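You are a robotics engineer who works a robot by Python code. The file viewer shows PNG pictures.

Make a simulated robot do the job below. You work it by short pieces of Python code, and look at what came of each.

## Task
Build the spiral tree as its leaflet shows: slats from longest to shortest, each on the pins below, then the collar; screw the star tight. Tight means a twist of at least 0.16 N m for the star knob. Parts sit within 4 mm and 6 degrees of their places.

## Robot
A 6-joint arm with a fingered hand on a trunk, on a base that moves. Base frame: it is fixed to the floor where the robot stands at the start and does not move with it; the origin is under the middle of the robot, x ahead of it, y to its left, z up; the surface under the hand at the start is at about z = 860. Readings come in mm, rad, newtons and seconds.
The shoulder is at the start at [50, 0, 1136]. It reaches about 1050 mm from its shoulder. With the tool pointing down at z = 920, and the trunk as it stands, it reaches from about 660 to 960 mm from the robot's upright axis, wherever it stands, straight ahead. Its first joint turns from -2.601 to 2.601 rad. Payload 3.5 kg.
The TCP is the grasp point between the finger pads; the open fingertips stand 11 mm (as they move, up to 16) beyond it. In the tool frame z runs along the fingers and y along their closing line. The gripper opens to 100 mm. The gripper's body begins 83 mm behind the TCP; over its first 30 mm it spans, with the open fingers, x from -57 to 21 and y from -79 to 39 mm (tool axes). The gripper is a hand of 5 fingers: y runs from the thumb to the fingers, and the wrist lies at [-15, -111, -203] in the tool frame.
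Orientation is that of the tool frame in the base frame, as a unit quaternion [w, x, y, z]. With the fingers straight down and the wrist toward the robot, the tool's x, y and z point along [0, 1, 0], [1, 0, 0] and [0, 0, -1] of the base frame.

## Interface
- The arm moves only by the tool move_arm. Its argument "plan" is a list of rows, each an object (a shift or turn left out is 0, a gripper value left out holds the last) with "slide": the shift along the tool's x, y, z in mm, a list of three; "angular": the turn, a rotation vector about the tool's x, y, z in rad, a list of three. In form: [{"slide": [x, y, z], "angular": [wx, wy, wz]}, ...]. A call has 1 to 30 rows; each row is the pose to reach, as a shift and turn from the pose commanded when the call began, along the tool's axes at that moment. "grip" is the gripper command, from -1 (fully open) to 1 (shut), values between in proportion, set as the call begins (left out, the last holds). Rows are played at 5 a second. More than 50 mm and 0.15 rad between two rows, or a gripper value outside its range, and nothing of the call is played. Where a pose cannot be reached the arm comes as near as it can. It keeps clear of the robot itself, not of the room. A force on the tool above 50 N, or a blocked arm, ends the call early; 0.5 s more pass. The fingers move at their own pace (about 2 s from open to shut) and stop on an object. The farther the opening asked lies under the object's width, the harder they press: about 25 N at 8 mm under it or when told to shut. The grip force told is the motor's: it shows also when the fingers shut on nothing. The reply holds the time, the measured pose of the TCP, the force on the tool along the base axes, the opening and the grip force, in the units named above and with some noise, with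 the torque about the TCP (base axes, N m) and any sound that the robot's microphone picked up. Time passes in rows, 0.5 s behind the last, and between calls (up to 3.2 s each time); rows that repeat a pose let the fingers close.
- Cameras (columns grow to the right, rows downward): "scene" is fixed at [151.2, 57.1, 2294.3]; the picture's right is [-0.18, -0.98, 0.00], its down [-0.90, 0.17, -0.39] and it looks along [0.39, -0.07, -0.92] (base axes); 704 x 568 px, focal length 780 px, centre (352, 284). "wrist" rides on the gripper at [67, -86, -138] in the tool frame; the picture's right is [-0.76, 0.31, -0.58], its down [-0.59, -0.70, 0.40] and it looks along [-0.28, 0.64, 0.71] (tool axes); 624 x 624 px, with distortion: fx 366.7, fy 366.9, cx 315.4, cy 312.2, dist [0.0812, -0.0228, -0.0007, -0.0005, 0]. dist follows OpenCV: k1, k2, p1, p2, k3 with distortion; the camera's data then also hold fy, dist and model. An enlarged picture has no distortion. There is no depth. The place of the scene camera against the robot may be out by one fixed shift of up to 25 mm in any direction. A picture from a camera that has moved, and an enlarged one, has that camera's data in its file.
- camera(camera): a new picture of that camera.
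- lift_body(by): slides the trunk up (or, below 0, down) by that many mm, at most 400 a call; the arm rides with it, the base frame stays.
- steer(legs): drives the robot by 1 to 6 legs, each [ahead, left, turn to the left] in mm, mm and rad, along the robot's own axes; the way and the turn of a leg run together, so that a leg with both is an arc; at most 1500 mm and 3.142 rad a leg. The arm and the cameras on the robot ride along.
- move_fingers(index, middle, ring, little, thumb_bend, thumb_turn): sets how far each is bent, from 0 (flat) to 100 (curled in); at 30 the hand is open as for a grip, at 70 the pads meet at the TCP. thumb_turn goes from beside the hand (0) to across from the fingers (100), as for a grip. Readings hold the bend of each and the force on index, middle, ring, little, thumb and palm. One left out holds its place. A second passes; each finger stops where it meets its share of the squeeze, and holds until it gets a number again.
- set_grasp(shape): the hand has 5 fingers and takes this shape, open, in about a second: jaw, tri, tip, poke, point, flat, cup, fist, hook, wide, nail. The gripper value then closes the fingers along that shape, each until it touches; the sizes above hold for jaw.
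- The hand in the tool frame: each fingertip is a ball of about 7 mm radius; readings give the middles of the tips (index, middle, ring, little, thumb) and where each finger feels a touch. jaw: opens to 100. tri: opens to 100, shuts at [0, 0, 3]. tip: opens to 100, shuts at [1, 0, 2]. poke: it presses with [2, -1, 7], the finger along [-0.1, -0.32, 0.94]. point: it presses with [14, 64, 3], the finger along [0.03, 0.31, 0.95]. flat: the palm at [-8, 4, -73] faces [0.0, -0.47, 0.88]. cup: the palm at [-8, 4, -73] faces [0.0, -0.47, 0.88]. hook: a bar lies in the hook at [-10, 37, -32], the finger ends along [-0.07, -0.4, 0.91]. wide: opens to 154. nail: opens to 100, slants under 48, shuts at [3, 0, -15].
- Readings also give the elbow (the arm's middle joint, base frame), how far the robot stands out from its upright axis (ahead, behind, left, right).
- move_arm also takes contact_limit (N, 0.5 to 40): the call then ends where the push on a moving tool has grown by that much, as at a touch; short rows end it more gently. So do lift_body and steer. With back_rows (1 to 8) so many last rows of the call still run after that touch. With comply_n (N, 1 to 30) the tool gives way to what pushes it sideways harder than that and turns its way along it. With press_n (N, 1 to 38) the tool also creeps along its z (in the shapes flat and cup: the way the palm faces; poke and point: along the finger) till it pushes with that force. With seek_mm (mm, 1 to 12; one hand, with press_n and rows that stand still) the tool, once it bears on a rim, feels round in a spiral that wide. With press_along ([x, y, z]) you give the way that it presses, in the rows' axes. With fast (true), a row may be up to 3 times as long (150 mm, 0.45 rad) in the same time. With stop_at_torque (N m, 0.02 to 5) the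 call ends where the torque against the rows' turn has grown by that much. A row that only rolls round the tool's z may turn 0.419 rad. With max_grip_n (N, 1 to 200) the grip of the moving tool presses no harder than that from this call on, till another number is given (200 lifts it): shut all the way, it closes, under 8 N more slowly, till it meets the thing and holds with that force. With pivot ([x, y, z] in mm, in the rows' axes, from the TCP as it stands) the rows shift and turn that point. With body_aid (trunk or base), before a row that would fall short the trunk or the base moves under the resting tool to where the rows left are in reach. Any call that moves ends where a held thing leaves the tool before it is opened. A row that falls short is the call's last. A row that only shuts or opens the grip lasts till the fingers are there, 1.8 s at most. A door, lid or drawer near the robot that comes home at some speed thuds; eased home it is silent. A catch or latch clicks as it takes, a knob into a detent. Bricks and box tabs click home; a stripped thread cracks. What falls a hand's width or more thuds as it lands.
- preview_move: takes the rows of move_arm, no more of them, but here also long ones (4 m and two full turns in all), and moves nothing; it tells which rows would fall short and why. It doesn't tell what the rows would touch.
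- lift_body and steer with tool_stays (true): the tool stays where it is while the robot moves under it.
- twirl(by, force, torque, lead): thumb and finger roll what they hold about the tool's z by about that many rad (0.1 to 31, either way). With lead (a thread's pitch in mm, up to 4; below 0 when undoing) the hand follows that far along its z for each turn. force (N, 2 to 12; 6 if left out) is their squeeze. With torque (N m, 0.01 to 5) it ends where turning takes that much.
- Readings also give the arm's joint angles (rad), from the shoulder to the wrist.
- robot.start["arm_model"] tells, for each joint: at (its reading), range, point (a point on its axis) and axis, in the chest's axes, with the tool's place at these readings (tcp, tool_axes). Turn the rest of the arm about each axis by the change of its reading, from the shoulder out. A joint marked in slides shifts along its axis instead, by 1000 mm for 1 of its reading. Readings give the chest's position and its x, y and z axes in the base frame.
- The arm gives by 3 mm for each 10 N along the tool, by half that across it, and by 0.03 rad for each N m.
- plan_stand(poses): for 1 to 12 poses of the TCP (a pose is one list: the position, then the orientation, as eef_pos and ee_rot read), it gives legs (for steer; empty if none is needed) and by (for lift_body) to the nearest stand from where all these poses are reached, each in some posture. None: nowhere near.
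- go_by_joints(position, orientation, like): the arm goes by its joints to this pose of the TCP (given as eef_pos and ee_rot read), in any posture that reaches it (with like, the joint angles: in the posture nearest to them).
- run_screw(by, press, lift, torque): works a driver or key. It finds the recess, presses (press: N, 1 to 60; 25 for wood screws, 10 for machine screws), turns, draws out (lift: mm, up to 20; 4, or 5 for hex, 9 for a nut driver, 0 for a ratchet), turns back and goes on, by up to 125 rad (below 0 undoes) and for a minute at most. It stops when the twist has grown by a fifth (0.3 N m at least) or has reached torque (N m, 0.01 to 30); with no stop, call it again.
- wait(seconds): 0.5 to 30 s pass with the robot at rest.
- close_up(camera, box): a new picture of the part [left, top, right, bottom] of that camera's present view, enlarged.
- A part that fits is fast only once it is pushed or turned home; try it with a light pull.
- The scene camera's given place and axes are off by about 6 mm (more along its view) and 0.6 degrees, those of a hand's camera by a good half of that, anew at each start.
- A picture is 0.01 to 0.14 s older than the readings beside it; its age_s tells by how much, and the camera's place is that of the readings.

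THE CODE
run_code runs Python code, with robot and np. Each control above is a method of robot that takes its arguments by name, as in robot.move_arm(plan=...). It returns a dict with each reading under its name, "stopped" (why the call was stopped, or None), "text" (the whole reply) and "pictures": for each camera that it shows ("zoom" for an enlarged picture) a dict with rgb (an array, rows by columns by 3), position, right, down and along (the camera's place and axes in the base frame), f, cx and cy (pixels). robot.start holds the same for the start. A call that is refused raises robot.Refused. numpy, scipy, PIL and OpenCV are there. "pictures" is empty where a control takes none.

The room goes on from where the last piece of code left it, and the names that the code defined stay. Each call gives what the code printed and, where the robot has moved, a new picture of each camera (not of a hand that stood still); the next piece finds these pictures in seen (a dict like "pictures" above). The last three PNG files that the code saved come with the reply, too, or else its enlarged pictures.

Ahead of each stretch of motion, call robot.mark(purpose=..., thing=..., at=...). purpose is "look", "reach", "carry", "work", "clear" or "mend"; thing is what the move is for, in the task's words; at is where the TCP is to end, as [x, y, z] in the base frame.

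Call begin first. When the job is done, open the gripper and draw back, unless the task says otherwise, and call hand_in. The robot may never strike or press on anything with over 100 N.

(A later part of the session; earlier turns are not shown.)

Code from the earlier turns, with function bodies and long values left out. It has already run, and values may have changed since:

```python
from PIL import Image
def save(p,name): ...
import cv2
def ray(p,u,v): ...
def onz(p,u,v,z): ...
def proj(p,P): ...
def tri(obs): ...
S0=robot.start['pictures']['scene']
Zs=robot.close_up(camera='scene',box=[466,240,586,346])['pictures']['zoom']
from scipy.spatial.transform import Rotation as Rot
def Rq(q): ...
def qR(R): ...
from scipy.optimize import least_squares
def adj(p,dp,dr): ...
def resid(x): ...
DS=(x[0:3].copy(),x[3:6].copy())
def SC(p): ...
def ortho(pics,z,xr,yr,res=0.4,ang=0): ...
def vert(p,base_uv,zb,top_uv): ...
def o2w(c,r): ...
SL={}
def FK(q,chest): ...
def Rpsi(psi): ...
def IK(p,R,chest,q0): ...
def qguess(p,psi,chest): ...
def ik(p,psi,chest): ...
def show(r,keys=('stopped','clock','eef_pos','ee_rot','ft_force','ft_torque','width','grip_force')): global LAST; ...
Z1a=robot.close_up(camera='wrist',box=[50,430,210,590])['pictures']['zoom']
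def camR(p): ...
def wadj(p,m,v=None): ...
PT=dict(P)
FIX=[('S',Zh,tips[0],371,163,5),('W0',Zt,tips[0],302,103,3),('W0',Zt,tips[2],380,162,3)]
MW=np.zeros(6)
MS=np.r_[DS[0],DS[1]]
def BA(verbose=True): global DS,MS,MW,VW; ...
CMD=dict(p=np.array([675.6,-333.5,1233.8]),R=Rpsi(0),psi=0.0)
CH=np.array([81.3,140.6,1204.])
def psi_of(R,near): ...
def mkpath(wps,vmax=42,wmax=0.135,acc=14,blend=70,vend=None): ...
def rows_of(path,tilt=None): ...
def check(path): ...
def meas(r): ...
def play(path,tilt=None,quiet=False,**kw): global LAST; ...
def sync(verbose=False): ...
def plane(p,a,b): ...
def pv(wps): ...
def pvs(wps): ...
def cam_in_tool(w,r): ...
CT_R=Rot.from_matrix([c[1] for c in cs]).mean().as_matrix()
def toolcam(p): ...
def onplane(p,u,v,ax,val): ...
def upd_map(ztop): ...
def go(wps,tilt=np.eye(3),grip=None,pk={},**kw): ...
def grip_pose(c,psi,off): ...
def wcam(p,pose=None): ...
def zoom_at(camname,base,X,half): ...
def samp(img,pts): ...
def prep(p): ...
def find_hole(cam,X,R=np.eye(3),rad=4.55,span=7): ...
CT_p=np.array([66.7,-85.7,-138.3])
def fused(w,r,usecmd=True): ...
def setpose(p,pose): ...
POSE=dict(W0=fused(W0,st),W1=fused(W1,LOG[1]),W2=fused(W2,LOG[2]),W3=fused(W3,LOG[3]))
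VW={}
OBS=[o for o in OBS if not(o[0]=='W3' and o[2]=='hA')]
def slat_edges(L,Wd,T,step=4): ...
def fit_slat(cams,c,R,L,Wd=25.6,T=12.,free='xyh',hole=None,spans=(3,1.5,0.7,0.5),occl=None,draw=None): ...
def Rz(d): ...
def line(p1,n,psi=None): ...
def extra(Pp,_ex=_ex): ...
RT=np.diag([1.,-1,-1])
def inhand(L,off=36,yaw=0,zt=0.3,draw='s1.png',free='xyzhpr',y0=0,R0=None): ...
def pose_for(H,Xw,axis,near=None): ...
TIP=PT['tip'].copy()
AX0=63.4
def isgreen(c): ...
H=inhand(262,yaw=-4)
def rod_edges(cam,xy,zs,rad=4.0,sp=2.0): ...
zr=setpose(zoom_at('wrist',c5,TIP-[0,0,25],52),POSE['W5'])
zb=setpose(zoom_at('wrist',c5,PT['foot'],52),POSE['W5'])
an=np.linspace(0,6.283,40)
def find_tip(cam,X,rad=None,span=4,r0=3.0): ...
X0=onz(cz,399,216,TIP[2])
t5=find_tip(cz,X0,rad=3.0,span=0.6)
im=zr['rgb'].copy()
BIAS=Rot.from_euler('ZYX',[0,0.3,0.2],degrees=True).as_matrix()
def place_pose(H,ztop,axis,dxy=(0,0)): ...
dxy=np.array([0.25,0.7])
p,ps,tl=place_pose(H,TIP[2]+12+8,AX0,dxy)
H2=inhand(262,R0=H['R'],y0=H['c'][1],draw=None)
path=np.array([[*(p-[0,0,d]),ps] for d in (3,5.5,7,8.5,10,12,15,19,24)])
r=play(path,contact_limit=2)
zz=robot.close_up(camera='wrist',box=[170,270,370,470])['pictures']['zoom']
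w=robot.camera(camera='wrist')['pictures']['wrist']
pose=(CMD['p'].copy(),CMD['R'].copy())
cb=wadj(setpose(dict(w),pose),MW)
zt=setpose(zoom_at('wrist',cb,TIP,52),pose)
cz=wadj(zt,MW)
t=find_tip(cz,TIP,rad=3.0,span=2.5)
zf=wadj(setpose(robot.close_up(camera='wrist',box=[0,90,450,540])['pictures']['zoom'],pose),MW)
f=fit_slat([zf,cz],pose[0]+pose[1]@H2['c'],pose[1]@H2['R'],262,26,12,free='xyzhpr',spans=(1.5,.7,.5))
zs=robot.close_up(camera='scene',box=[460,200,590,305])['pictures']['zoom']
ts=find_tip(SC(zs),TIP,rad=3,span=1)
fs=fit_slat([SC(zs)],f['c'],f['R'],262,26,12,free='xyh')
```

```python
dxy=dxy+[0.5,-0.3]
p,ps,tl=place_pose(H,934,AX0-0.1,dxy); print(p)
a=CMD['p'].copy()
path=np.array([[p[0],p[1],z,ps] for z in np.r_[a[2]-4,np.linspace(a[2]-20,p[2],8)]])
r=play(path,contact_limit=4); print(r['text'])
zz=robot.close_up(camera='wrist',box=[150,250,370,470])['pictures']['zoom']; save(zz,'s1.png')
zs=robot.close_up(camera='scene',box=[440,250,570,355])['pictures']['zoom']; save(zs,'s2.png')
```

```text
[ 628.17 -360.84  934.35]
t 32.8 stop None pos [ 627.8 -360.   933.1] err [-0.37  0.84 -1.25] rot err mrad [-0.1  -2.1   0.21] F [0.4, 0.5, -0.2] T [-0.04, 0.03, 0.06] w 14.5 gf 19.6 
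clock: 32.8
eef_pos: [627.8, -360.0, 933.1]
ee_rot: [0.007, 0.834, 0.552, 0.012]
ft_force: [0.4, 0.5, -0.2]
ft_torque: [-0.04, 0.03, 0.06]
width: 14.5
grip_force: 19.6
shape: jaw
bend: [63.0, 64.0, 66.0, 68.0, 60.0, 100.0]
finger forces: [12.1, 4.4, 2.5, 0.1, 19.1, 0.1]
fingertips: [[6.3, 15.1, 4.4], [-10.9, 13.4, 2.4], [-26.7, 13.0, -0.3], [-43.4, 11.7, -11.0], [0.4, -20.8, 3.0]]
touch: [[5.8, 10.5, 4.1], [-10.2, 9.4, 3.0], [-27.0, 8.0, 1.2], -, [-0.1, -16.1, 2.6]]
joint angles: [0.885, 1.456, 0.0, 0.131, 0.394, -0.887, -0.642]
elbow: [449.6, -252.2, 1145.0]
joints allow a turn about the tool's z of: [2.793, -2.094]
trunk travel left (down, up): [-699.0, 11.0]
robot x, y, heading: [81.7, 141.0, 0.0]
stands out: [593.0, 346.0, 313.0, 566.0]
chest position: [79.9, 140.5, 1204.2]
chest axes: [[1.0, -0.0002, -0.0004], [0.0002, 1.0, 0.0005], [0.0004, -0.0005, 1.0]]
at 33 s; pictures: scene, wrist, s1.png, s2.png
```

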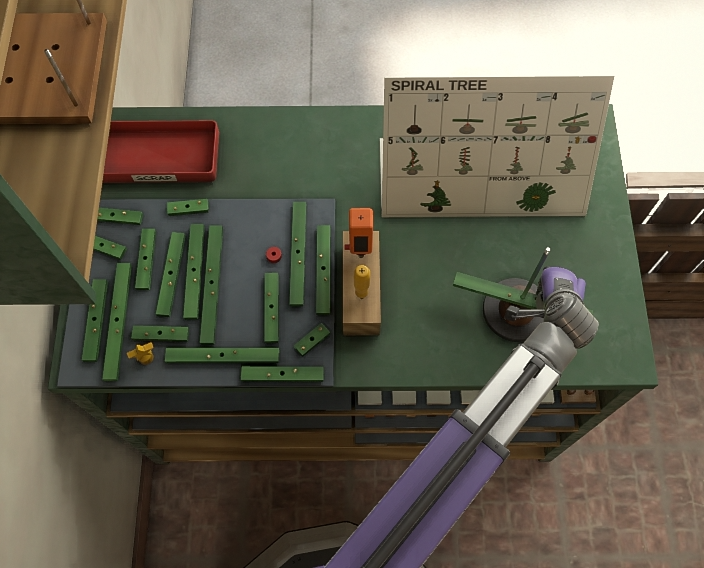

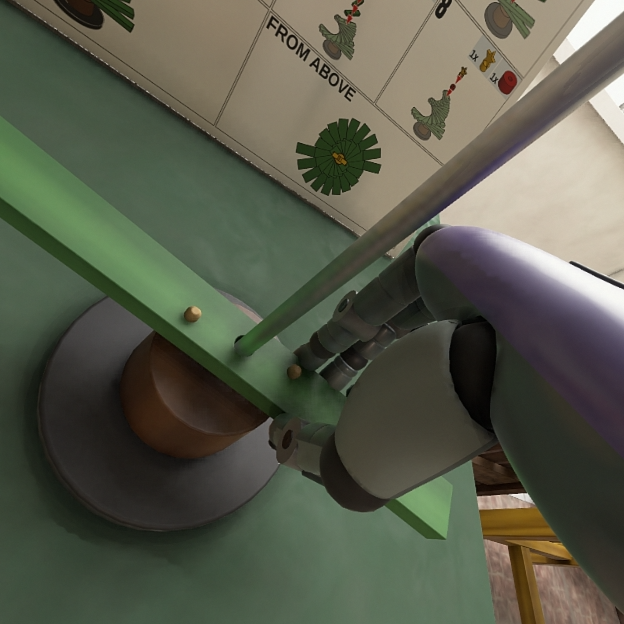

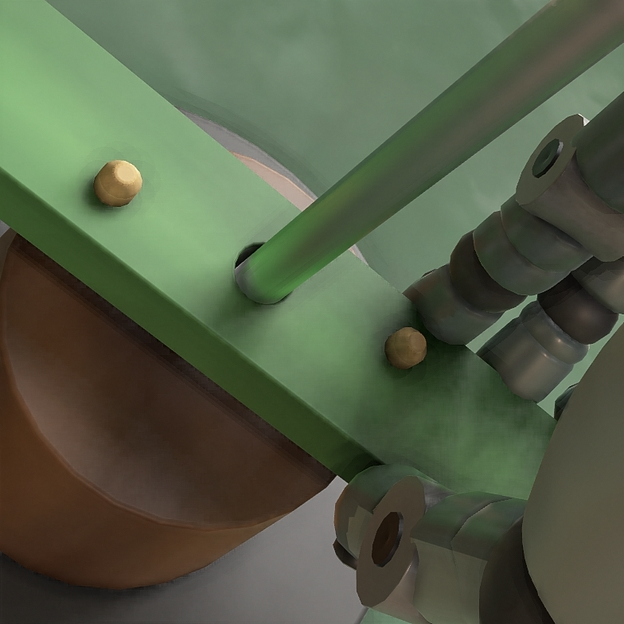

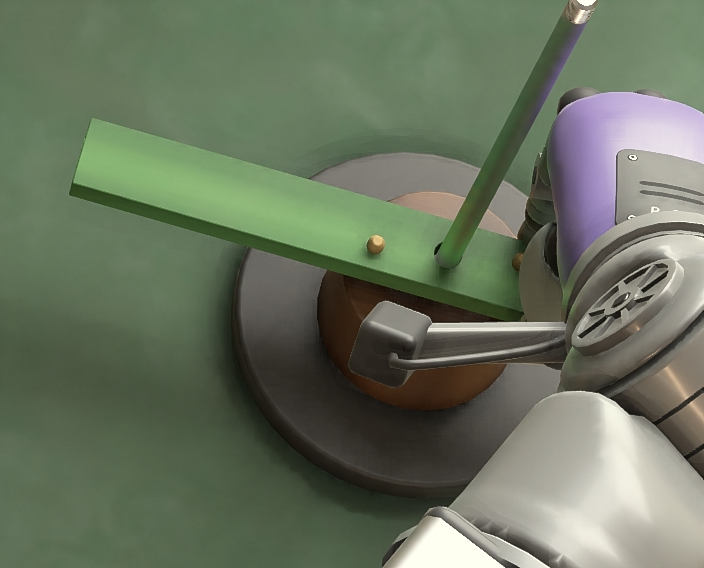

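```python
def world_fit(L,H,draw=None,scene=True):
    pose=(CMD['p'].copy(),CMD['R'].copy()); w=robot.camera(camera='wrist')['pictures']['wrist']; cb=wadj(setpose(dict(w),pose),MW)
    c0=pose[0]+pose[1]@H['c']; R0=pose[1]@H['R']
    zf=wadj(setpose(robot.close_up(camera='wrist',box=[0,90,470,560])['pictures']['zoom'],pose),MW)
    zh=wadj(setpose(zoom_at('wrist',cb,c0,70),pose),MW)
    f=fit_slat([zf,zh],c0,R0,L,26,12,free='xyzhpr',spans=(3,1.5,.7,.5),draw=draw)
    e=Rot.from_matrix(f['R']).as_euler('ZYX',degrees=True); print('wrist:',f['c']-[*TIP[:2],0],e,f['n'],{k:float(v) for k,v in f['sd'].items()})
    f['zh']=zh; f['eul']=e
    if scene:
        zs=SC(zoom_at('scene',SC(S0),c0,int(max(50,L*0.36)))); fs=fit_slat([zs],f['c'],f['R'],L,26,12,free='xyh'); print('scene:',fs['c']-[*TIP[:2],0],round(fs['th'],2),fs['n']); f['fs']=fs
    return f
f=world_fit(262,H2,'s1.png'); e,s=rod_edges(f['zh'],TIP[:2],np.arange(945,975,5.)); print(e,s)
```

```text
wrist: [  1.07   0.58 933.88] [62.11  0.39 -0.34] [131, 37] {'x': 0.43, 'y': 0.98, 'z': 0.28, 'h': 0.34, 'p': 0.58, 'r': 0.46}
scene: [  0.21   0.1  933.88] 62.07 [129]
[[945.     0.39   7.92  37.49]
 [950.     0.39   7.92  53.11]
 [955.     0.41   7.92  62.14]
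 [960.     0.4    7.9   36.49]
 [965.     0.41   7.92  40.05]
 [970.     0.41   7.92  42.27]] [0.68 0.74 0.  ]
at 33 s; pictures: s1.png
```

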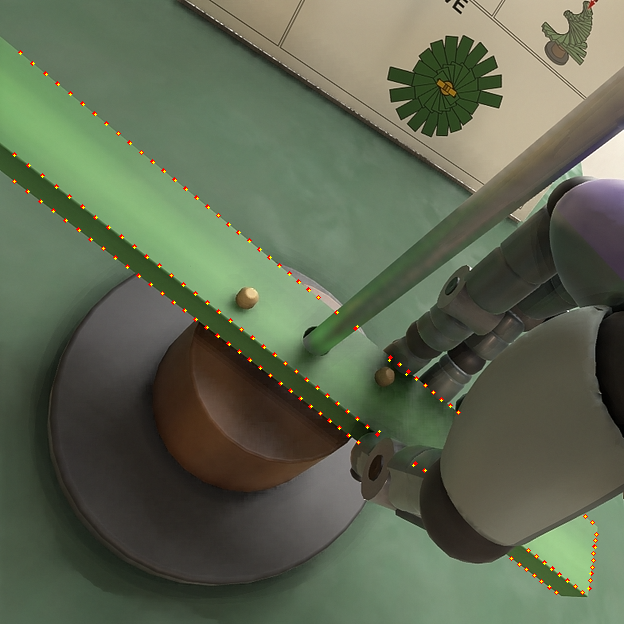

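```python
def about_rod(dpsi,dz,dxy=(0,0),base=None):
    p0,ps0=(CMD['p'],CMD['psi']) if base is None else base
    v=Rz(dpsi)[:2,:2]@(p0[:2]-TIP[:2]); return [*(TIP[:2]+v+dxy),p0[2]+dz,ps0+dpsi]
path=np.array([about_rod(0.7,-1.5,(-.15,-.15))]+[about_rod(1.3,-d,(-.3,-.3)) for d in (3,4.5,6,7.2,8.4,9.4,10.4,11.2,12,12.8)])
r=play(path,contact_limit=4); print(r['text']); sync(True)
f=world_fit(262,H2)
zz=robot.close_up(camera='wrist',box=[120,250,370,500])['pictures']['zoom']; save(zz,'s1.png')
```

```text
t 35.5 stop stopped in row 11: the force on the tool changed by as much as was asked; the commanded pose now lies on the row's line, as far along as the tool got pos [ 629.3 -361.   925.8] err [0.69 0.39 4.25] rot err mrad [-1.45 -0.48 -2.52] F [-1.7, 1.9, 1.4] T [-0.01, 0.04, 0.01] w 14.6 gf 19.9 
clock: 35.5
eef_pos: [629.3, -361.0, 925.8]
ee_rot: [0.007, 0.828, 0.56, 0.011]
ft_force: [-1.7, 1.9, 1.4]
ft_torque: [-0.01, 0.04, 0.01]
width: 14.6
grip_force: 19.9
shape: jaw
bend: [63.0, 64.0, 65.0, 68.0, 60.0, 100.0]
finger forces: [11.5, 4.4, 3.1, 0.0, 20.4, 0.0]
fingertips: [[6.3, 15.1, 4.4], [-10.9, 15.6, 3.1], [-27.5, 13.5, 0.5], [-43.4, 11.7, -11.0], [-0.2, -20.5, 2.8]]
touch: [[5.7, 10.6, 4.5], [-10.9, 10.0, 3.5], [-27.5, 9.2, 1.6], -, [-0.6, -15.5, 3.0]]
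joint angles: [0.888, 1.443, 0.0, 0.136, 0.414, -0.887, -0.677]
elbow: [453.7, -257.6, 1139.0]
joints allow a turn about the tool's z of: [2.793, -2.094]
trunk travel left (down, up): [-699.0, 11.0]
robot x, y, heading: [81.7, 141.0, 0.0]
stands out: [595.0, 346.0, 313.0, 567.0]
chest position: [79.7, 140.7, 1204.2]
chest axes: [[1.0, -0.0001, -0.0002], [0.0001, 1.0, 0.0003], [0.0002, -0.0003, 1.0]]
stopped in row 11: the force on the tool changed by as much as was asked; the commanded pose now lies on the row's line, as far along as the tool got
sync [ 628.72 -360.93  924.51] [-0.58  0.07 -1.29] [1.75 0.49 2.59] 1.2803616880179334
wrist: [  0.11   0.87 924.85] [64.65 -0.68  0.24] [128, 38] {'x': 0.42, 'y': 1.08, 'z': 0.3, 'h': 0.36, 'p': 0.6, 'r': 0.49}
scene: [  0.07  -1.02 924.85] 64.59 [129]
at 36 s; pictures: scene, wrist, s1.png
```

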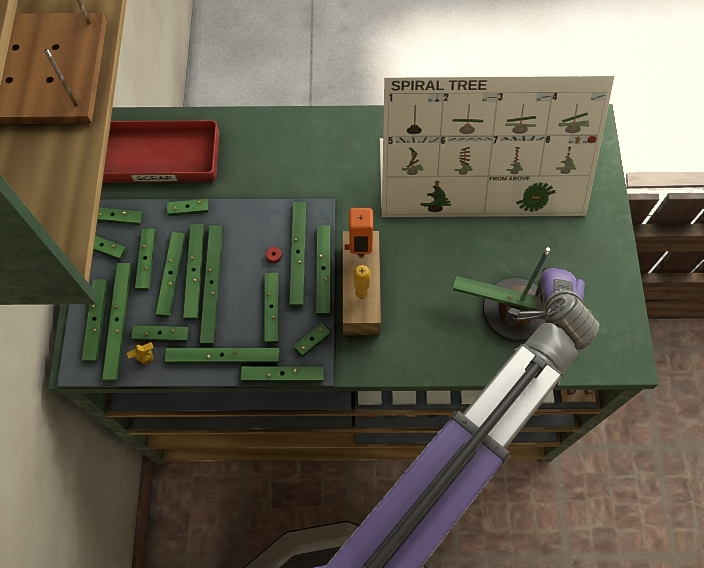

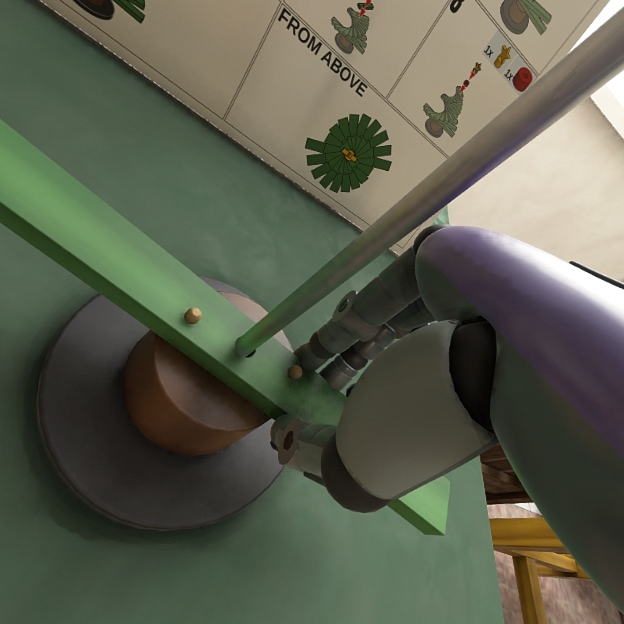

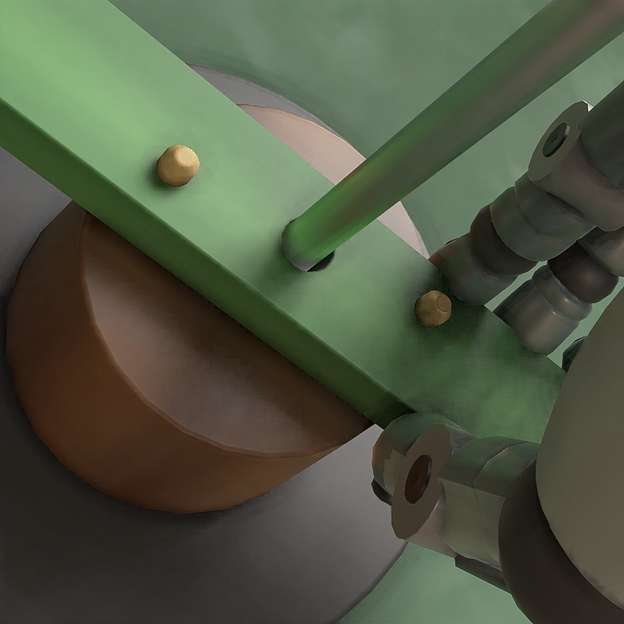

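```python
robot.mark(purpose='work',thing='longest slat, press onto the pins',at=[float(v) for v in CMD['p']-[0,0,2]])
path=np.array([about_rod(0,-d,(-.3*min(1,d),.4*min(1,d))) for d in (0.7,1.4,2.1,2.8,3.5)])
r=play(path,contact_limit=8); print(r['text']); sync(True)
f=world_fit(262,H2)
zz=robot.close_up(camera='wrist',box=[120,250,370,500])['pictures']['zoom']; save(zz,'s1.png')
```

```text
t 36.7 stop None pos [ 628.5 -360.6  923. ] err [ 0.08 -0.07  1.99] rot err mrad [-0.63 -2.14 -2.57] F [-0.1, 0.7, 5.6] T [0.04, 0.08, 0.02] w 15.0 gf 20.1 
clock: 36.7
eef_pos: [628.5, -360.6, 923.0]
ee_rot: [0.007, 0.828, 0.56, 0.012]
ft_force: [-0.1, 0.7, 5.6]
ft_torque: [0.04, 0.08, 0.02]
width: 15.0
grip_force: 20.1
shape: jaw
bend: [63.0, 64.0, 65.0, 68.0, 60.0, 100.0]
finger forces: [12.3, 4.7, 3.1, 0.1, 20.5, 0.0]
fingertips: [[5.5, 15.2, 4.1], [-10.9, 15.6, 3.1], [-27.5, 13.5, 0.5], [-43.4, 11.7, -11.0], [-0.2, -20.5, 2.8]]
touch: [[5.9, 11.3, 4.4], [-11.0, 10.0, 3.3], [-27.6, 8.8, 1.9], -, [-0.7, -14.4, 2.2]]
joint angles: [0.888, 1.442, 0.0, 0.136, 0.414, -0.883, -0.677]
elbow: [450.7, -256.2, 1137.1]
joints allow a turn about the tool's z of: [2.967, -2.094]
trunk travel left (down, up): [-699.0, 11.0]
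robot x, y, heading: [81.8, 141.0, 0.0]
stands out: [595.0, 346.0, 313.0, 567.0]
chest position: [78.4, 140.0, 1204.1]
chest axes: [[1.0, -0.0001, 0.0], [0.0001, 1.0, 0.0001], [0.0, -0.0001, 1.0]]
sync [ 628.32 -360.6   920.81] [-0.09 -0.07 -0.19] [-0.07 -0.28 -0.02] 0.9835104943426813
wrist: [ -0.16   0.65 922.19] [64.66 -1.72  1.13] [127, 37] {'x': 0.43, 'y': 1.1, 'z': 0.31, 'h': 0.36, 'p': 0.6, 'r': 0.48}
scene: [  1.24  -1.72 922.19] 64.54 [131]
at 37 s; pictures: scene, wrist, s1.png
```

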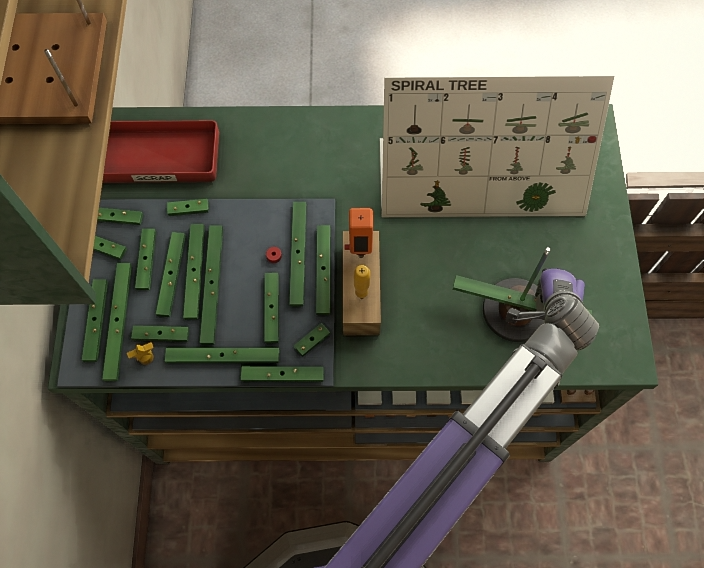

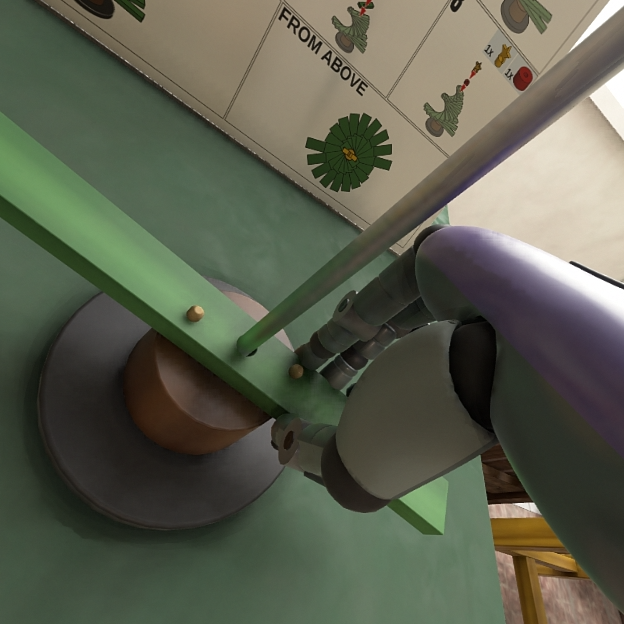

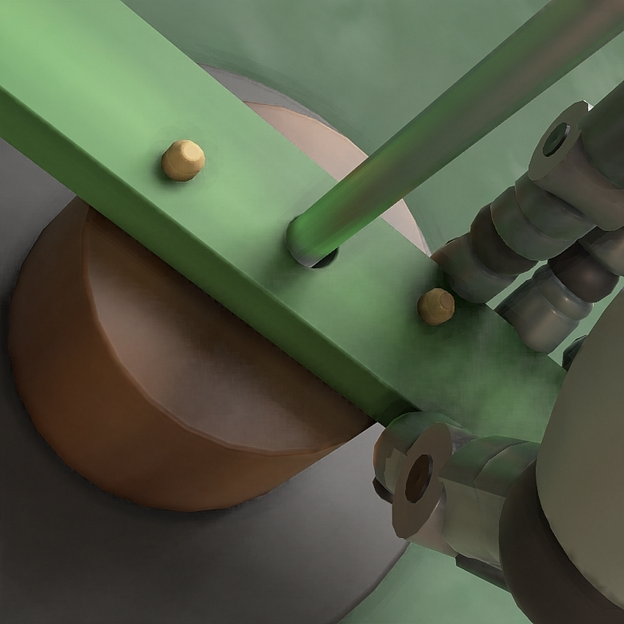

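```python
UA=np.array([0.172,0.985]);VA=np.array([0.985,-0.172])
def uvz(P): return np.stack([P[:,:2]@UA,P[:,:2]@VA,P[:,2]],1)
def dbox(Q,lo,hi): return np.linalg.norm(np.maximum(0,np.maximum(np.array(lo)-Q,Q-np.array(hi))),axis=1)
def dseg(P,a,b):
    a=np.array(a,float);b=np.array(b,float);t=np.clip((P-a)@(b-a)/((b-a)@(b-a)),0,1); return np.linalg.norm(P-a-t[:,None]*(b-a),axis=1)
HAND=np.array([[6,24,4,8],[-11,25,4,8],[-27,25,1,8],[-43,28,-10,8],[0,-25,3,9],[0,-40,-18,11],[0,-45,-52,16],[0,-35,-75,24],[6,33,-32,10],[-43,36,-40,10],[-20,36,-35,10],
 [4,25,-70,18],[-40,25,-70,18],[-18,25,-72,20],[0,0,-95,24],[-36,0,-95,24],[-15,-30,-110,40],[-15,-60,-135,40],[-15,-85,-168,45],[-15,-111,-203,62],[70,-90,-146,24],[35,-80,-150,14]],float)
STAR=np.array([668,394.])
def clear(path,slat=None,rod=True):
    best={}
    for i,w in enumerate(path):
        R=Rpsi(w[3]); S=[np.c_[w[:3]+HAND[:,:3]@R.T,HAND[:,3]]]; wr=w[:3]+R@[-15,-111,-203]; sh=CH+[49.5,0,0]
        d=(sh-wr)/np.linalg.norm(sh-wr); t=np.arange(70,np.linalg.norm(sh-wr),25); S.append(np.c_[wr+t[:,None]*d,np.full(len(t),62)])
        n0=sum(len(s) for s in S)
        if slat: 
            xs=np.linspace(slat[0]-slat[1]/2+5,slat[0]+slat[1]/2-5,20); S.append(np.c_[w[:3]+np.c_[xs,0*xs,0*xs+6]@R.T,np.full(20,14)])
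        S=np.concatenate(S); Pp,rr=S[:,:3],S[:,3]; Q=uvz(Pp)
        D=dict(cab=dbox(Q,(466,515,1305),(800,1800,2000)),wall=715-Q[:,0],orange=dbox(Q,(56,750,930),(116,802,1088)),yellow=dseg(Pp,(692.5,-29.6,930),(692.5,-29.6,1040))-17,
               block=dbox(Q,(55,634,860),(124,828,932)),leaf=np.min([dseg(Pp,PT['LBL']+(PT['LTL']-PT['LBL'])*t,PT['LBR']+(PT['LTR']-PT['LBR'])*t) for t in np.linspace(0,1,16)],0))
        if STAR is not None: D['star']=dseg(Pp,(*STAR,870),(*STAR,918))-28
        if rod:
            D['rod']=dseg(Pp,(*TIP[:2],900),TIP)-4
            if slat and np.linalg.norm((w[:3]+R[:,0]*slat[0])[:2]-TIP[:2])<8: D['rod'][n0:]=999
        for k,v in D.items():
            j=int(np.argmin(v-rr)); m=(v-rr)[j]
            if k not in best or m<best[k][0]: best[k]=(round(float(m)),i,j)
    return {k:v for k,v in best.items() if v[0]<60}
def go(wps,tilt=np.eye(3),grip=None,pk={},slat=None,minc=5,dry=False,**kw):
    path=mkpath(wps,**pk); cl=clear(path,slat); print(len(path),'rows; clearance',cl)
    rows,_=rows_of(path,tilt)
    if len(rows)>30: raise RuntimeError('too long')
    t=robot.preview_move(plan=rows)['text'].split('\n')[0]
    if dry: print(t); return path
    if not t.startswith('every'): raise RuntimeError(t)
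    if cl and min(v[0] for v in cl.values())<minc: raise RuntimeError('clearance')
    if grip is not None: kw['grip']=grip
    return play(path,tilt,**kw)
def pick_pose(n,psi0,off,pre=4.0,side=0.0):
    th=SL[n]['th']; ax=th+180*np.round((psi0+90-th)/180); a=np.array([np.cos(np.radians(ax)),np.sin(np.radians(ax))])
    ps=ax-90+pre; return SL[n]['c']-off*a+side*Rpsi(ps)[:2,1],ps,ax
g,psB,axB=pick_pose('B',-100,87); print(g,psB)
c=CMD['p'].copy(); xt=Rpsi(CMD['psi'])[:,0]
wps=[(*(c[:2]-2*xt[:2]),950,CMD['psi']),(*(c[:2]-14*xt[:2]),1195,CMD['psi']-8),(680,40,1150,-70),(g[0]-3,g[1]-40,975,psB),(*g,918,psB)]
path=go(wps,pk=dict(blend=[15,55,120,50],vmax=49,wmax=0.145,acc=17),dry=True); print(path.round(0))
```

```text
[710.85 264.21] -96.08693853648631
23 rows; clearance {'cab': (44, 18, 19), 'rod': (7, 0, 14)}
every row is in reach
[[ 628. -361.  933.  -22.]
 [ 627. -363.  961.  -22.]
 [ 627. -365. 1007.  -24.]
 [ 626. -367. 1055.  -25.]
 [ 625. -369. 1103.  -27.]
 [ 624. -371. 1152.  -28.]
 [ 627. -344. 1188.  -32.]
 [ 634. -296. 1187.  -37.]
 [ 640. -248. 1181.  -42.]
 [ 647. -201. 1176.  -47.]
 [ 653. -153. 1171.  -51.]
 [ 660. -105. 1166.  -56.]
 [ 667.  -57. 1160.  -61.]
 [ 673.  -11. 1149.  -65.]
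 [ 680.   34. 1132.  -70.]
 [ 686.   76. 1108.  -76.]
 [ 691.  114. 1079.  -81.]
 [ 697.  150. 1046.  -86.]
 [ 702.  185. 1013.  -90.]
 [ 707.  218.  978.  -94.]
 [ 709.  245.  945.  -96.]
 [ 710.  259.  925.  -96.]
 [ 711.  264.  918.  -96.]]
at 37 s; pictures: scene, wrist
```

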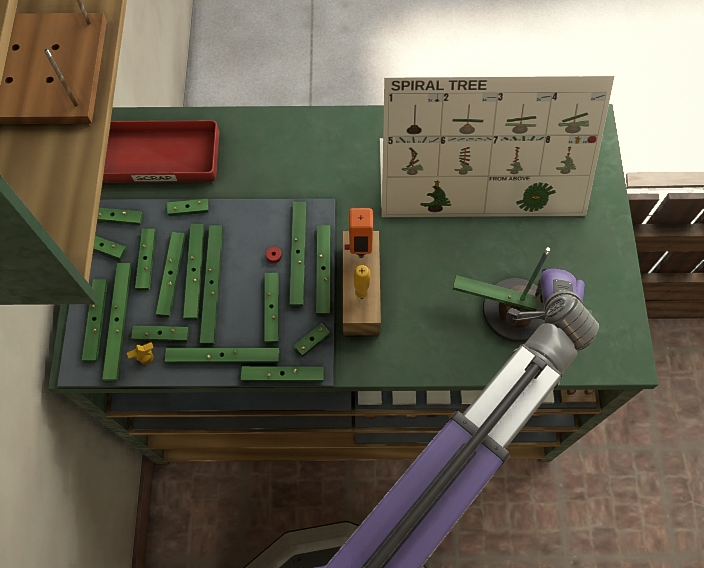

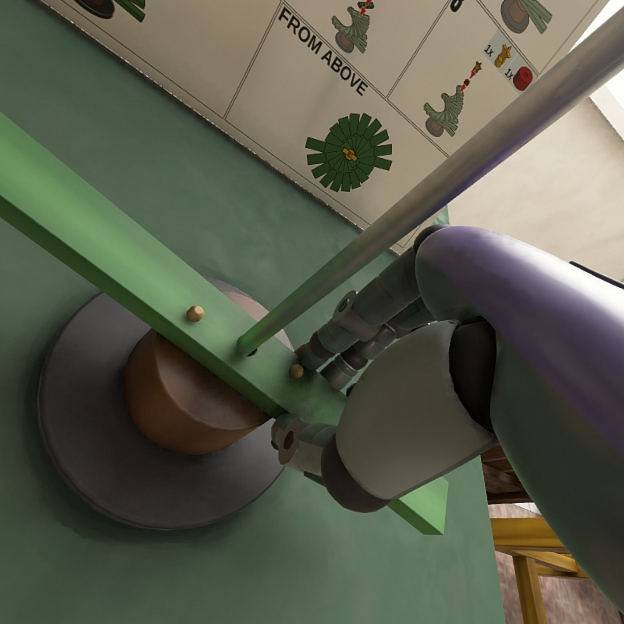

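```python
robot.mark(purpose='clear',thing='longest slat',at=[float(v) for v in CMD['p']+[0,0,30]])
r=play(line(CMD['p']+[0,0,3.5],1),grip=0.28); print(r['fingertips'],r['finger forces'])
f=world_fit(262,H2)
zz=robot.close_up(camera='wrist',box=[120,250,370,500])['pictures']['zoom']; save(zz,'s1.png')
STACK=[dict(n='A',z=f['c'][2],th=f['fs']['th'])]
```

```text
t 37.4 stop None pos [ 628.  -360.9  923.5] err [-0.32 -0.3  -0.81] rot err mrad [-0.56 -1.86 -2.56] F [-0.2, 0.2, 0.4] T [0.04, 0.01, -0.03] w 20.1 gf 0.0 
[[6.0, 16.7, 3.6], [-11.6, 16.8, 3.8], [-26.9, 14.9, -0.2], [-42.5, 13.7, -10.7], [-0.2, -23.2, 2.8]] [0.7, 0.2, 0.0, 0.0, 0.8, 0.1]
wrist: [  0.53   1.21 924.42] [64.17 -0.03  1.48] [132, 41] {'x': 0.37, 'y': 0.89, 'z': 0.27, 'h': 0.33, 'p': 0.53, 'r': 0.51}
scene: [  0.    -0.97 924.42] 64.15 [129]
at 38 s; pictures: scene, wrist, s1.png
```

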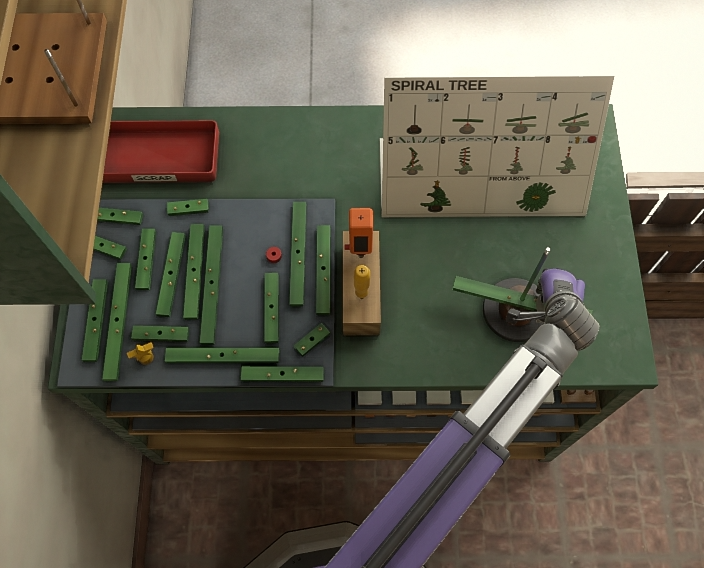

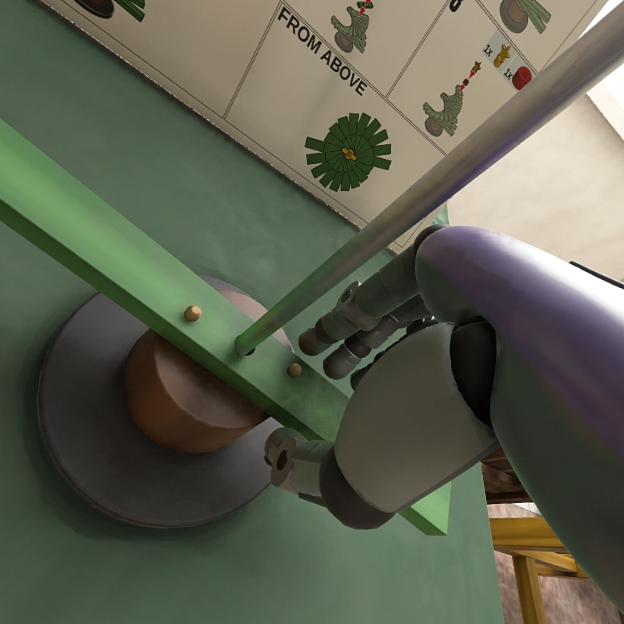

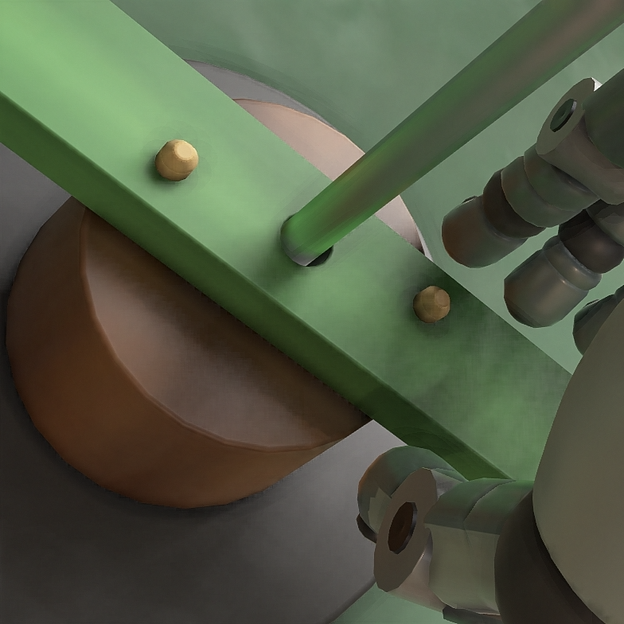

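```python
robot.mark(purpose='reach',thing='second longest slat',at=[float(g[0]),float(g[1]),882])
FAST=dict(vmax=48,wmax=0.142,acc=17)
r=go(wps,pk=dict(blend=[15,50,120,50],**FAST),grip=0.32); print(r['fingertips'])
def on_mat(n,draw='s1.png',span=6):
    pose=(CMD['p'].copy(),CMD['R'].copy()); w=robot.camera(camera='wrist')['pictures']['wrist']; cb=wadj(setpose(dict(w),pose),MW)
    X=np.r_[SL[n]['c'],ZTOP]; zh=wadj(setpose(zoom_at('wrist',cb,X,60),pose),MW)
    uv,rr,Xh,e=find_hole(zh,X,span=span)
    zf=wadj(setpose(robot.close_up(camera='wrist',box=[0,130,440,570])['pictures']['zoom'],pose),MW)
    f=fit_slat([zf,zh],Xh,Rz(SL[n]['th']),SL[n]['L'],26,12,free='xyh',hole=[(zh,uv)],draw=draw)
    f2=fit_slat([zf,zh],f['c'],f['R'],SL[n]['L'],26,12,free='xyzhL',hole=[(zh,uv)],spans=(1.5,.7,.5))
    print(n,'moved',f['c'][:2]-SL[n]['c'],round(f['th']-SL[n]['th'],2),'hole r %.2f e %.2f'%(rr,e),f['n'],'rms %.2f'%f['rms'],'free z, L:',f2['c'][2].round(2),f2['dim'][0].round(1))
    f['ok']=e<0.15 and f['n'][0]>35 and f['rms']<0.4
    return f
ZTOP=881.4
f=on_mat('B')
```

```text
24 rows; clearance {'cab': (45, 19, 19), 'rod': (7, 0, 14)}
t 43.9 stop None pos [709.8 264.  917.7] err [-1.05 -0.21 -0.3 ] rot err mrad [-0.    0.    4.22] F [-0.2, -0.4, -0.5] T [0.01, -0.01, 0.02] w 36.1 gf 0.2 
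[[6.1, 23.9, 3.1], [-10.9, 23.7, 4.5], [-26.4, 24.6, 0.4], [-43.0, 25.8, -11.0], [-0.3, -25.2, 2.6]]
B moved [1.01 3.64] -0.22 hole r 4.78 e 0.05 [93, 26] rms 0.27 free z, L: 879.63 253.8
at 44 s; pictures: scene, wrist, s1.png
```

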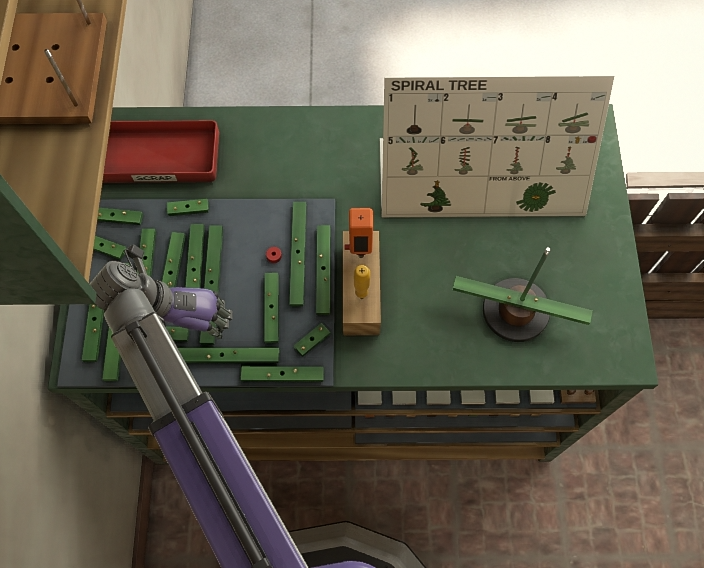

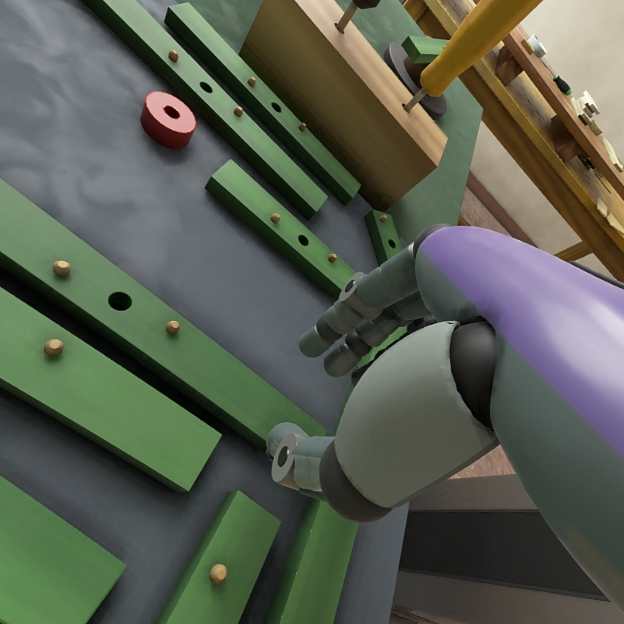

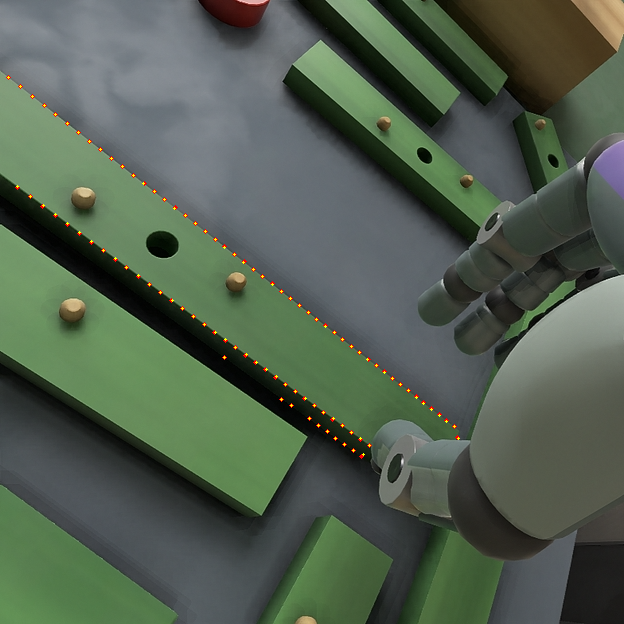

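```python
def add_view(vn,names_,r=None):
    r=r or LAST; w=robot.camera(camera='wrist')['pictures']['wrist']; POSE[vn]=fused(w,r); CAMS.append(cam_in_tool(w,r))
    Rc=camR(w)@CT_R.T; print('cam-derived',w['position']-Rc@CT_p-r['cmd'][0],Rot.from_matrix(Rc@r['cmd'][1].T).as_rotvec()*1000)
    cb=wadj(setpose(dict(w),POSE[vn]),MW)
    for n in names_:
        z=setpose(zoom_at('wrist',cb,PT['h'+n],52),POSE[vn]); uv,rr,Xh,e=find_hole(wadj(z,MW),PT['h'+n],span=7); print(n,round(rr,2),Xh-PT['h'+n],round(e,2))
        if e<0.13: OBS.append((vn,z,'h'+n,*uv,1.0))
CAMS=[]
add_view('W6','BDGKQ')
BA(False); print({k:v[:3].round(2) for k,v in VW.items()},{k:(v[3:]*1000).round(1) for k,v in VW.items()},PT['hB'],PT['tip'])
save(seen['wrist'],'s1.png')
```

```text
cam-derived [ 0.03 -0.68  0.72] [-3.88  1.53  2.51]
B 4.78 [0.66 3.43 0.  ] 0.05
D 4.61 [0.36 3.45 0.  ] 0.02
G 4.91 [0.37 3.93 0.  ] 0.11
K 4.58 [0.39 3.31 0.  ] 0.02
Q 4.73 [0.54 3.95 0.  ] 0.08
cost 21.34390548882592 MS [ 3.8  19.21 -4.92] [5.1  2.99 8.15] MW [-0.19 -0.42  5.47] [ 0.07  2.08 -4.44] +- [0.48 0.38 0.6 ] [1.39 1.25 1.39]
[]
{'W0': array([ 0.12, -0.1 , -0.04]), 'W1': array([-0.37,  0.11, -0.07]), 'W2': array([-0.04, -0.33,  0.12]), 'W3': array([0.19, 0.24, 0.15]), 'W4': array([0.02, 0.32, 0.06]), 'W6': array([ 0.07, -0.34, -0.03])} {'W0': array([ 0.9,  2. , -0.4]), 'W1': array([-0.2, -0.3, -1.4]), 'W2': array([-0.9, -1.6,  1.7]), 'W3': array([ 0.6, -1.1,  0.5]), 'W4': array([ 0.3,  0.3, -0.8]), 'W6': array([-1.3,  0.3,  1.1])} [797.   250.55 880.99] [ 640.99 -328.27 1140.47]
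at 44 s; pictures: s1.png
```

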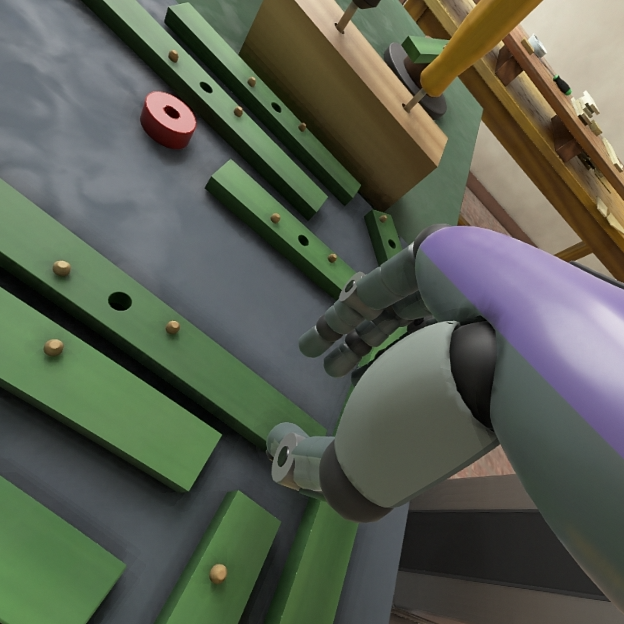

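```python
import inspect
def BA(verbose=False):
    global MW,MS,VW,DS
    views=sorted({o[0] for o in OBS if o[0]!='S'}); pn=sorted({o[2] for o in OBS}); nv=len(views)
    def unpack(x): return x[:6],x[6:12],{v:x[12+6*i:18+6*i] for i,v in enumerate(views)},dict(zip(pn,x[12+6*nv:].reshape(-1,3)))
    groups={}
    for o in OBS: groups.setdefault((o[0],id(o[1])),[]).append(o)
    def f(x,lab=None):
        ms,mw,vw,Pp=unpack(x); r=[]
        def cam(v,p): return adj(p,ms[:3],ms[3:]) if v=='S' else wadj(p,mw,vw[v])
        for (v,_),os_ in groups.items():
            c=cam(v,os_[0][1]); uv=np.atleast_2d(proj(c,[Pp[o[2]] for o in os_]))
            for o,w in zip(os_,uv):
                e=(w-o[3:5])/o[5]; r+=list(e)
                if lab is not None and np.abs(e).max()>2.5: lab.append((v,o[2],e))
        for v,p,X,u,w,sg in FIX:
            c=cam(v,p) if v=='S' else wadj(p,mw)
            r+=list((proj(c,X)-[u,w])/sg/2)
        r+=list(ms[:3]/15)+list(ms[3:]/0.007)+list(mw[:3]/[2,2,5])+list(mw[3:]/0.004)
        for v in views: r+=list(vw[v][:3]/0.45)+list(vw[v][3:]/0.0015)
        return np.array(r+extra(Pp))
    x0=np.concatenate([MS,MW]+[VW.get(v,np.zeros(6)) for v in views]+[PT[n] for n in pn])
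    s=least_squares(f,x0,x_scale='jac',loss='soft_l1',f_scale=2)
    MS,MW,VW,Pp=unpack(s.x); PT.update(Pp); DS=(MS[:3],MS[3:])
    sd=np.sqrt(np.diag(np.linalg.pinv(s.jac.T@s.jac))); _,sw,_,sp=unpack(sd); lab=[];f(s.x,lab)
    print('cost',round(s.cost,1),'MS',MS[:3],MS[3:]*1000,'MW',MW[:3],MW[3:]*1000,'+-',sw[:3],sw[3:]*1000,lab)
    d=PT['p1']-PT['p2']; print('tip',PT['tip'],sp['tip'],'pins',PT['p1'],np.degrees(np.arctan2(d[1],d[0])),np.linalg.norm(d),'ztop',PT['hB'][2])
OBS=[o for o in OBS if not(o[2]=='tip' and o[0]!='W0')]+[('W1',Z1a,'tip',523.64,192.45,0.5),('S',Zs,'tip',470.81,49.49,0.5)]
BA()
ZTOP=PT['hB'][2]; TIP=PT['tip'].copy(); upd_map(ZTOP)
for n in SL: SL[n]['c']=PT['h'+n][:2].copy(); SL[n]['L']=262-12*'ABCDEFGHIJKLMNOPQ'.index(n)
f=on_mat('B',None)
zs=SC(zoom_at('scene',SC(S0),[*TIP[:2],924],95)); fs=fit_slat([zs],[*TIP[:2],923.5],Rz(64.1),262,26,12,free='xyh',draw='s1.png'); print(fs['c']-TIP,fs['th'])
```

```text
cost 19.5 MS [ 4.46 18.86 -4.86] [5.08 3.32 8.84] MW [ 0.02 -0.52  5.56] [ 0.78  1.93 -5.11] +- [0.54 0.4  0.64] [1.28 1.08 1.26] []
tip [ 641.33 -328.17 1140.48] [0.58 0.49 1.01] pins [ 656.11 -308.19  916.29] 53.523057579293216 49.9417054306292 ztop 881.1086752910195
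B moved [0.15 0.59] -0.22 hole r 4.77 e 0.05 [106, 24] rms 0.26 free z, L: 879.69 253.1
[   0.07   -0.34 -216.98] 64.25010196957822
at 44 s; pictures: s1.png
```

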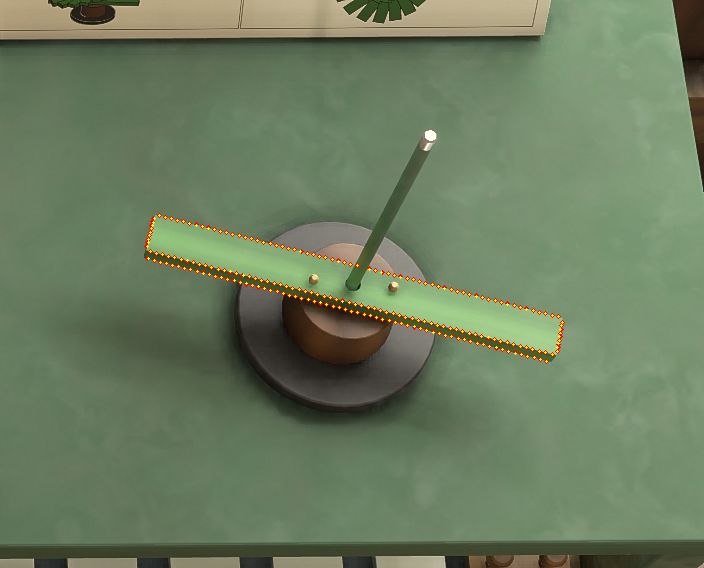

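```python
AX0=63.5; STACK=[dict(n='A',z=923.5,th=64.25)]
def grasp(n,f,psi0,off,pre=4.0,side=0.0,z=881.9,gripn=20):
    SL[n]['c']=f['c'][:2].copy(); SL[n]['th']=f['th']
    g,ps,ax=pick_pose(n,psi0,off,pre,side); z0=CMD['p'][2]
    path=np.array([[*(CMD['p'][:2]*0.3+g*0.7),z0-5,CMD['psi']*.3+ps*.7]]+[[*g,zz,ps] for zz in (z0-12,z+18,z+13,z+9,z+5.5,z+2.5,z+0.7,z)])
    r=play(path,tilt=np.eye(3),contact_limit=3)
    if r['stopped']:
        sync(True); print(r['text'])
        if CMD['p'][2]>z+1.5: raise RuntimeError('touched early')
    r=play(line(CMD['p'],1),grip=1,max_grip_n=gripn); print(r['finger forces'],r['fingertips'])
    return r
r=grasp('B',f,-100,87)
def inhand(L,off=36,yaw=-4,zt=0.8,draw='s1.png',free='xyzhpr',y0=0,R0=None,span=8):
    w=robot.camera(camera='wrist')['pictures']['wrist']; b=toolcam(w)
    X=np.array([off,y0,zt]); zh=toolcam(zoom_at('wrist',b,X,60))
    uv,rr,Xh,e=find_hole(zh,X,RT,span=span,rad=4.7)
    zf=toolcam(robot.close_up(camera='wrist',box=[0,90,470,560])['pictures']['zoom'])
    best=None
    for y in (yaw-3,yaw,yaw+3):
        f=fit_slat([zf,zh],Xh,RT@Rz(y),L,26,12,free='hp',hole=[(zh,uv)],spans=(4,2,1))
        f=fit_slat([zf,zh],f['c'],f['R'],L,26,12,free=free,hole=[(zh,uv)],spans=(1.5,0.7,0.5))
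        if best is None or sum(f['n'])-100*f['rms']>sum(best['n'])-100*best['rms']: best=f
    f=fit_slat([zf,zh],best['c'],best['R'],L,26,12,free=free,hole=[(zh,uv)],spans=(0.7,0.5),draw=draw)
    f['uv']=uv; f['zh']=zh; f['rr']=rr; f['w']=w; f['e']=e
    f['eul']=Rot.from_matrix(RT.T@f['R']).as_euler('ZYX',degrees=True)
    print('in hand',f['c'],'yaw,pitch,roll',f['eul'],'n',f['n'],'rms %.2f'%f['rms'],'hole r %.2f e %.2f'%(rr,e),{k:float(v) for k,v in f['sd'].items()})
    return f
H=inhand(250,off=87,y0=6,span=10)
```

```text
t 45.9 stop None pos [711.4 266.2 882.3] err [-0.09 -0.38  0.4 ] rot err mrad [ 0.   -0.    6.41] F [0.2, 0.8, 0.0] T [-0.02, 0.0, 0.02] w 36.1 gf 0.1 
t 47.3 stop None pos [711.4 266.1 882.3] err [-0.09 -0.48  0.4 ] rot err mrad [ 0.   -0.    6.41] F [0.4, -0.3, 1.0] T [0.02, 0.01, 0.03] w 25.9 gf 2.8 
[0.5, 0.0, 0.0, 0.0, 0.3, 0.0] [[5.8, 18.8, 3.8], [-11.1, 19.6, 4.2], [-26.3, 16.1, 0.8], [-42.4, 10.3, -10.6], [0.7, -21.5, 2.8]]
in hand [85.83  7.67  1.52] yaw,pitch,roll [-5.74  0.19  0.88] n [91, 21] rms 0.14 hole r 4.78 e 0.05 {'x': 0.1, 'y': 0.41, 'z': 0.64, 'h': 0.61, 'p': 0.92, 'r': 0.79}
at 47 s; pictures: scene, wrist, s1.png
```

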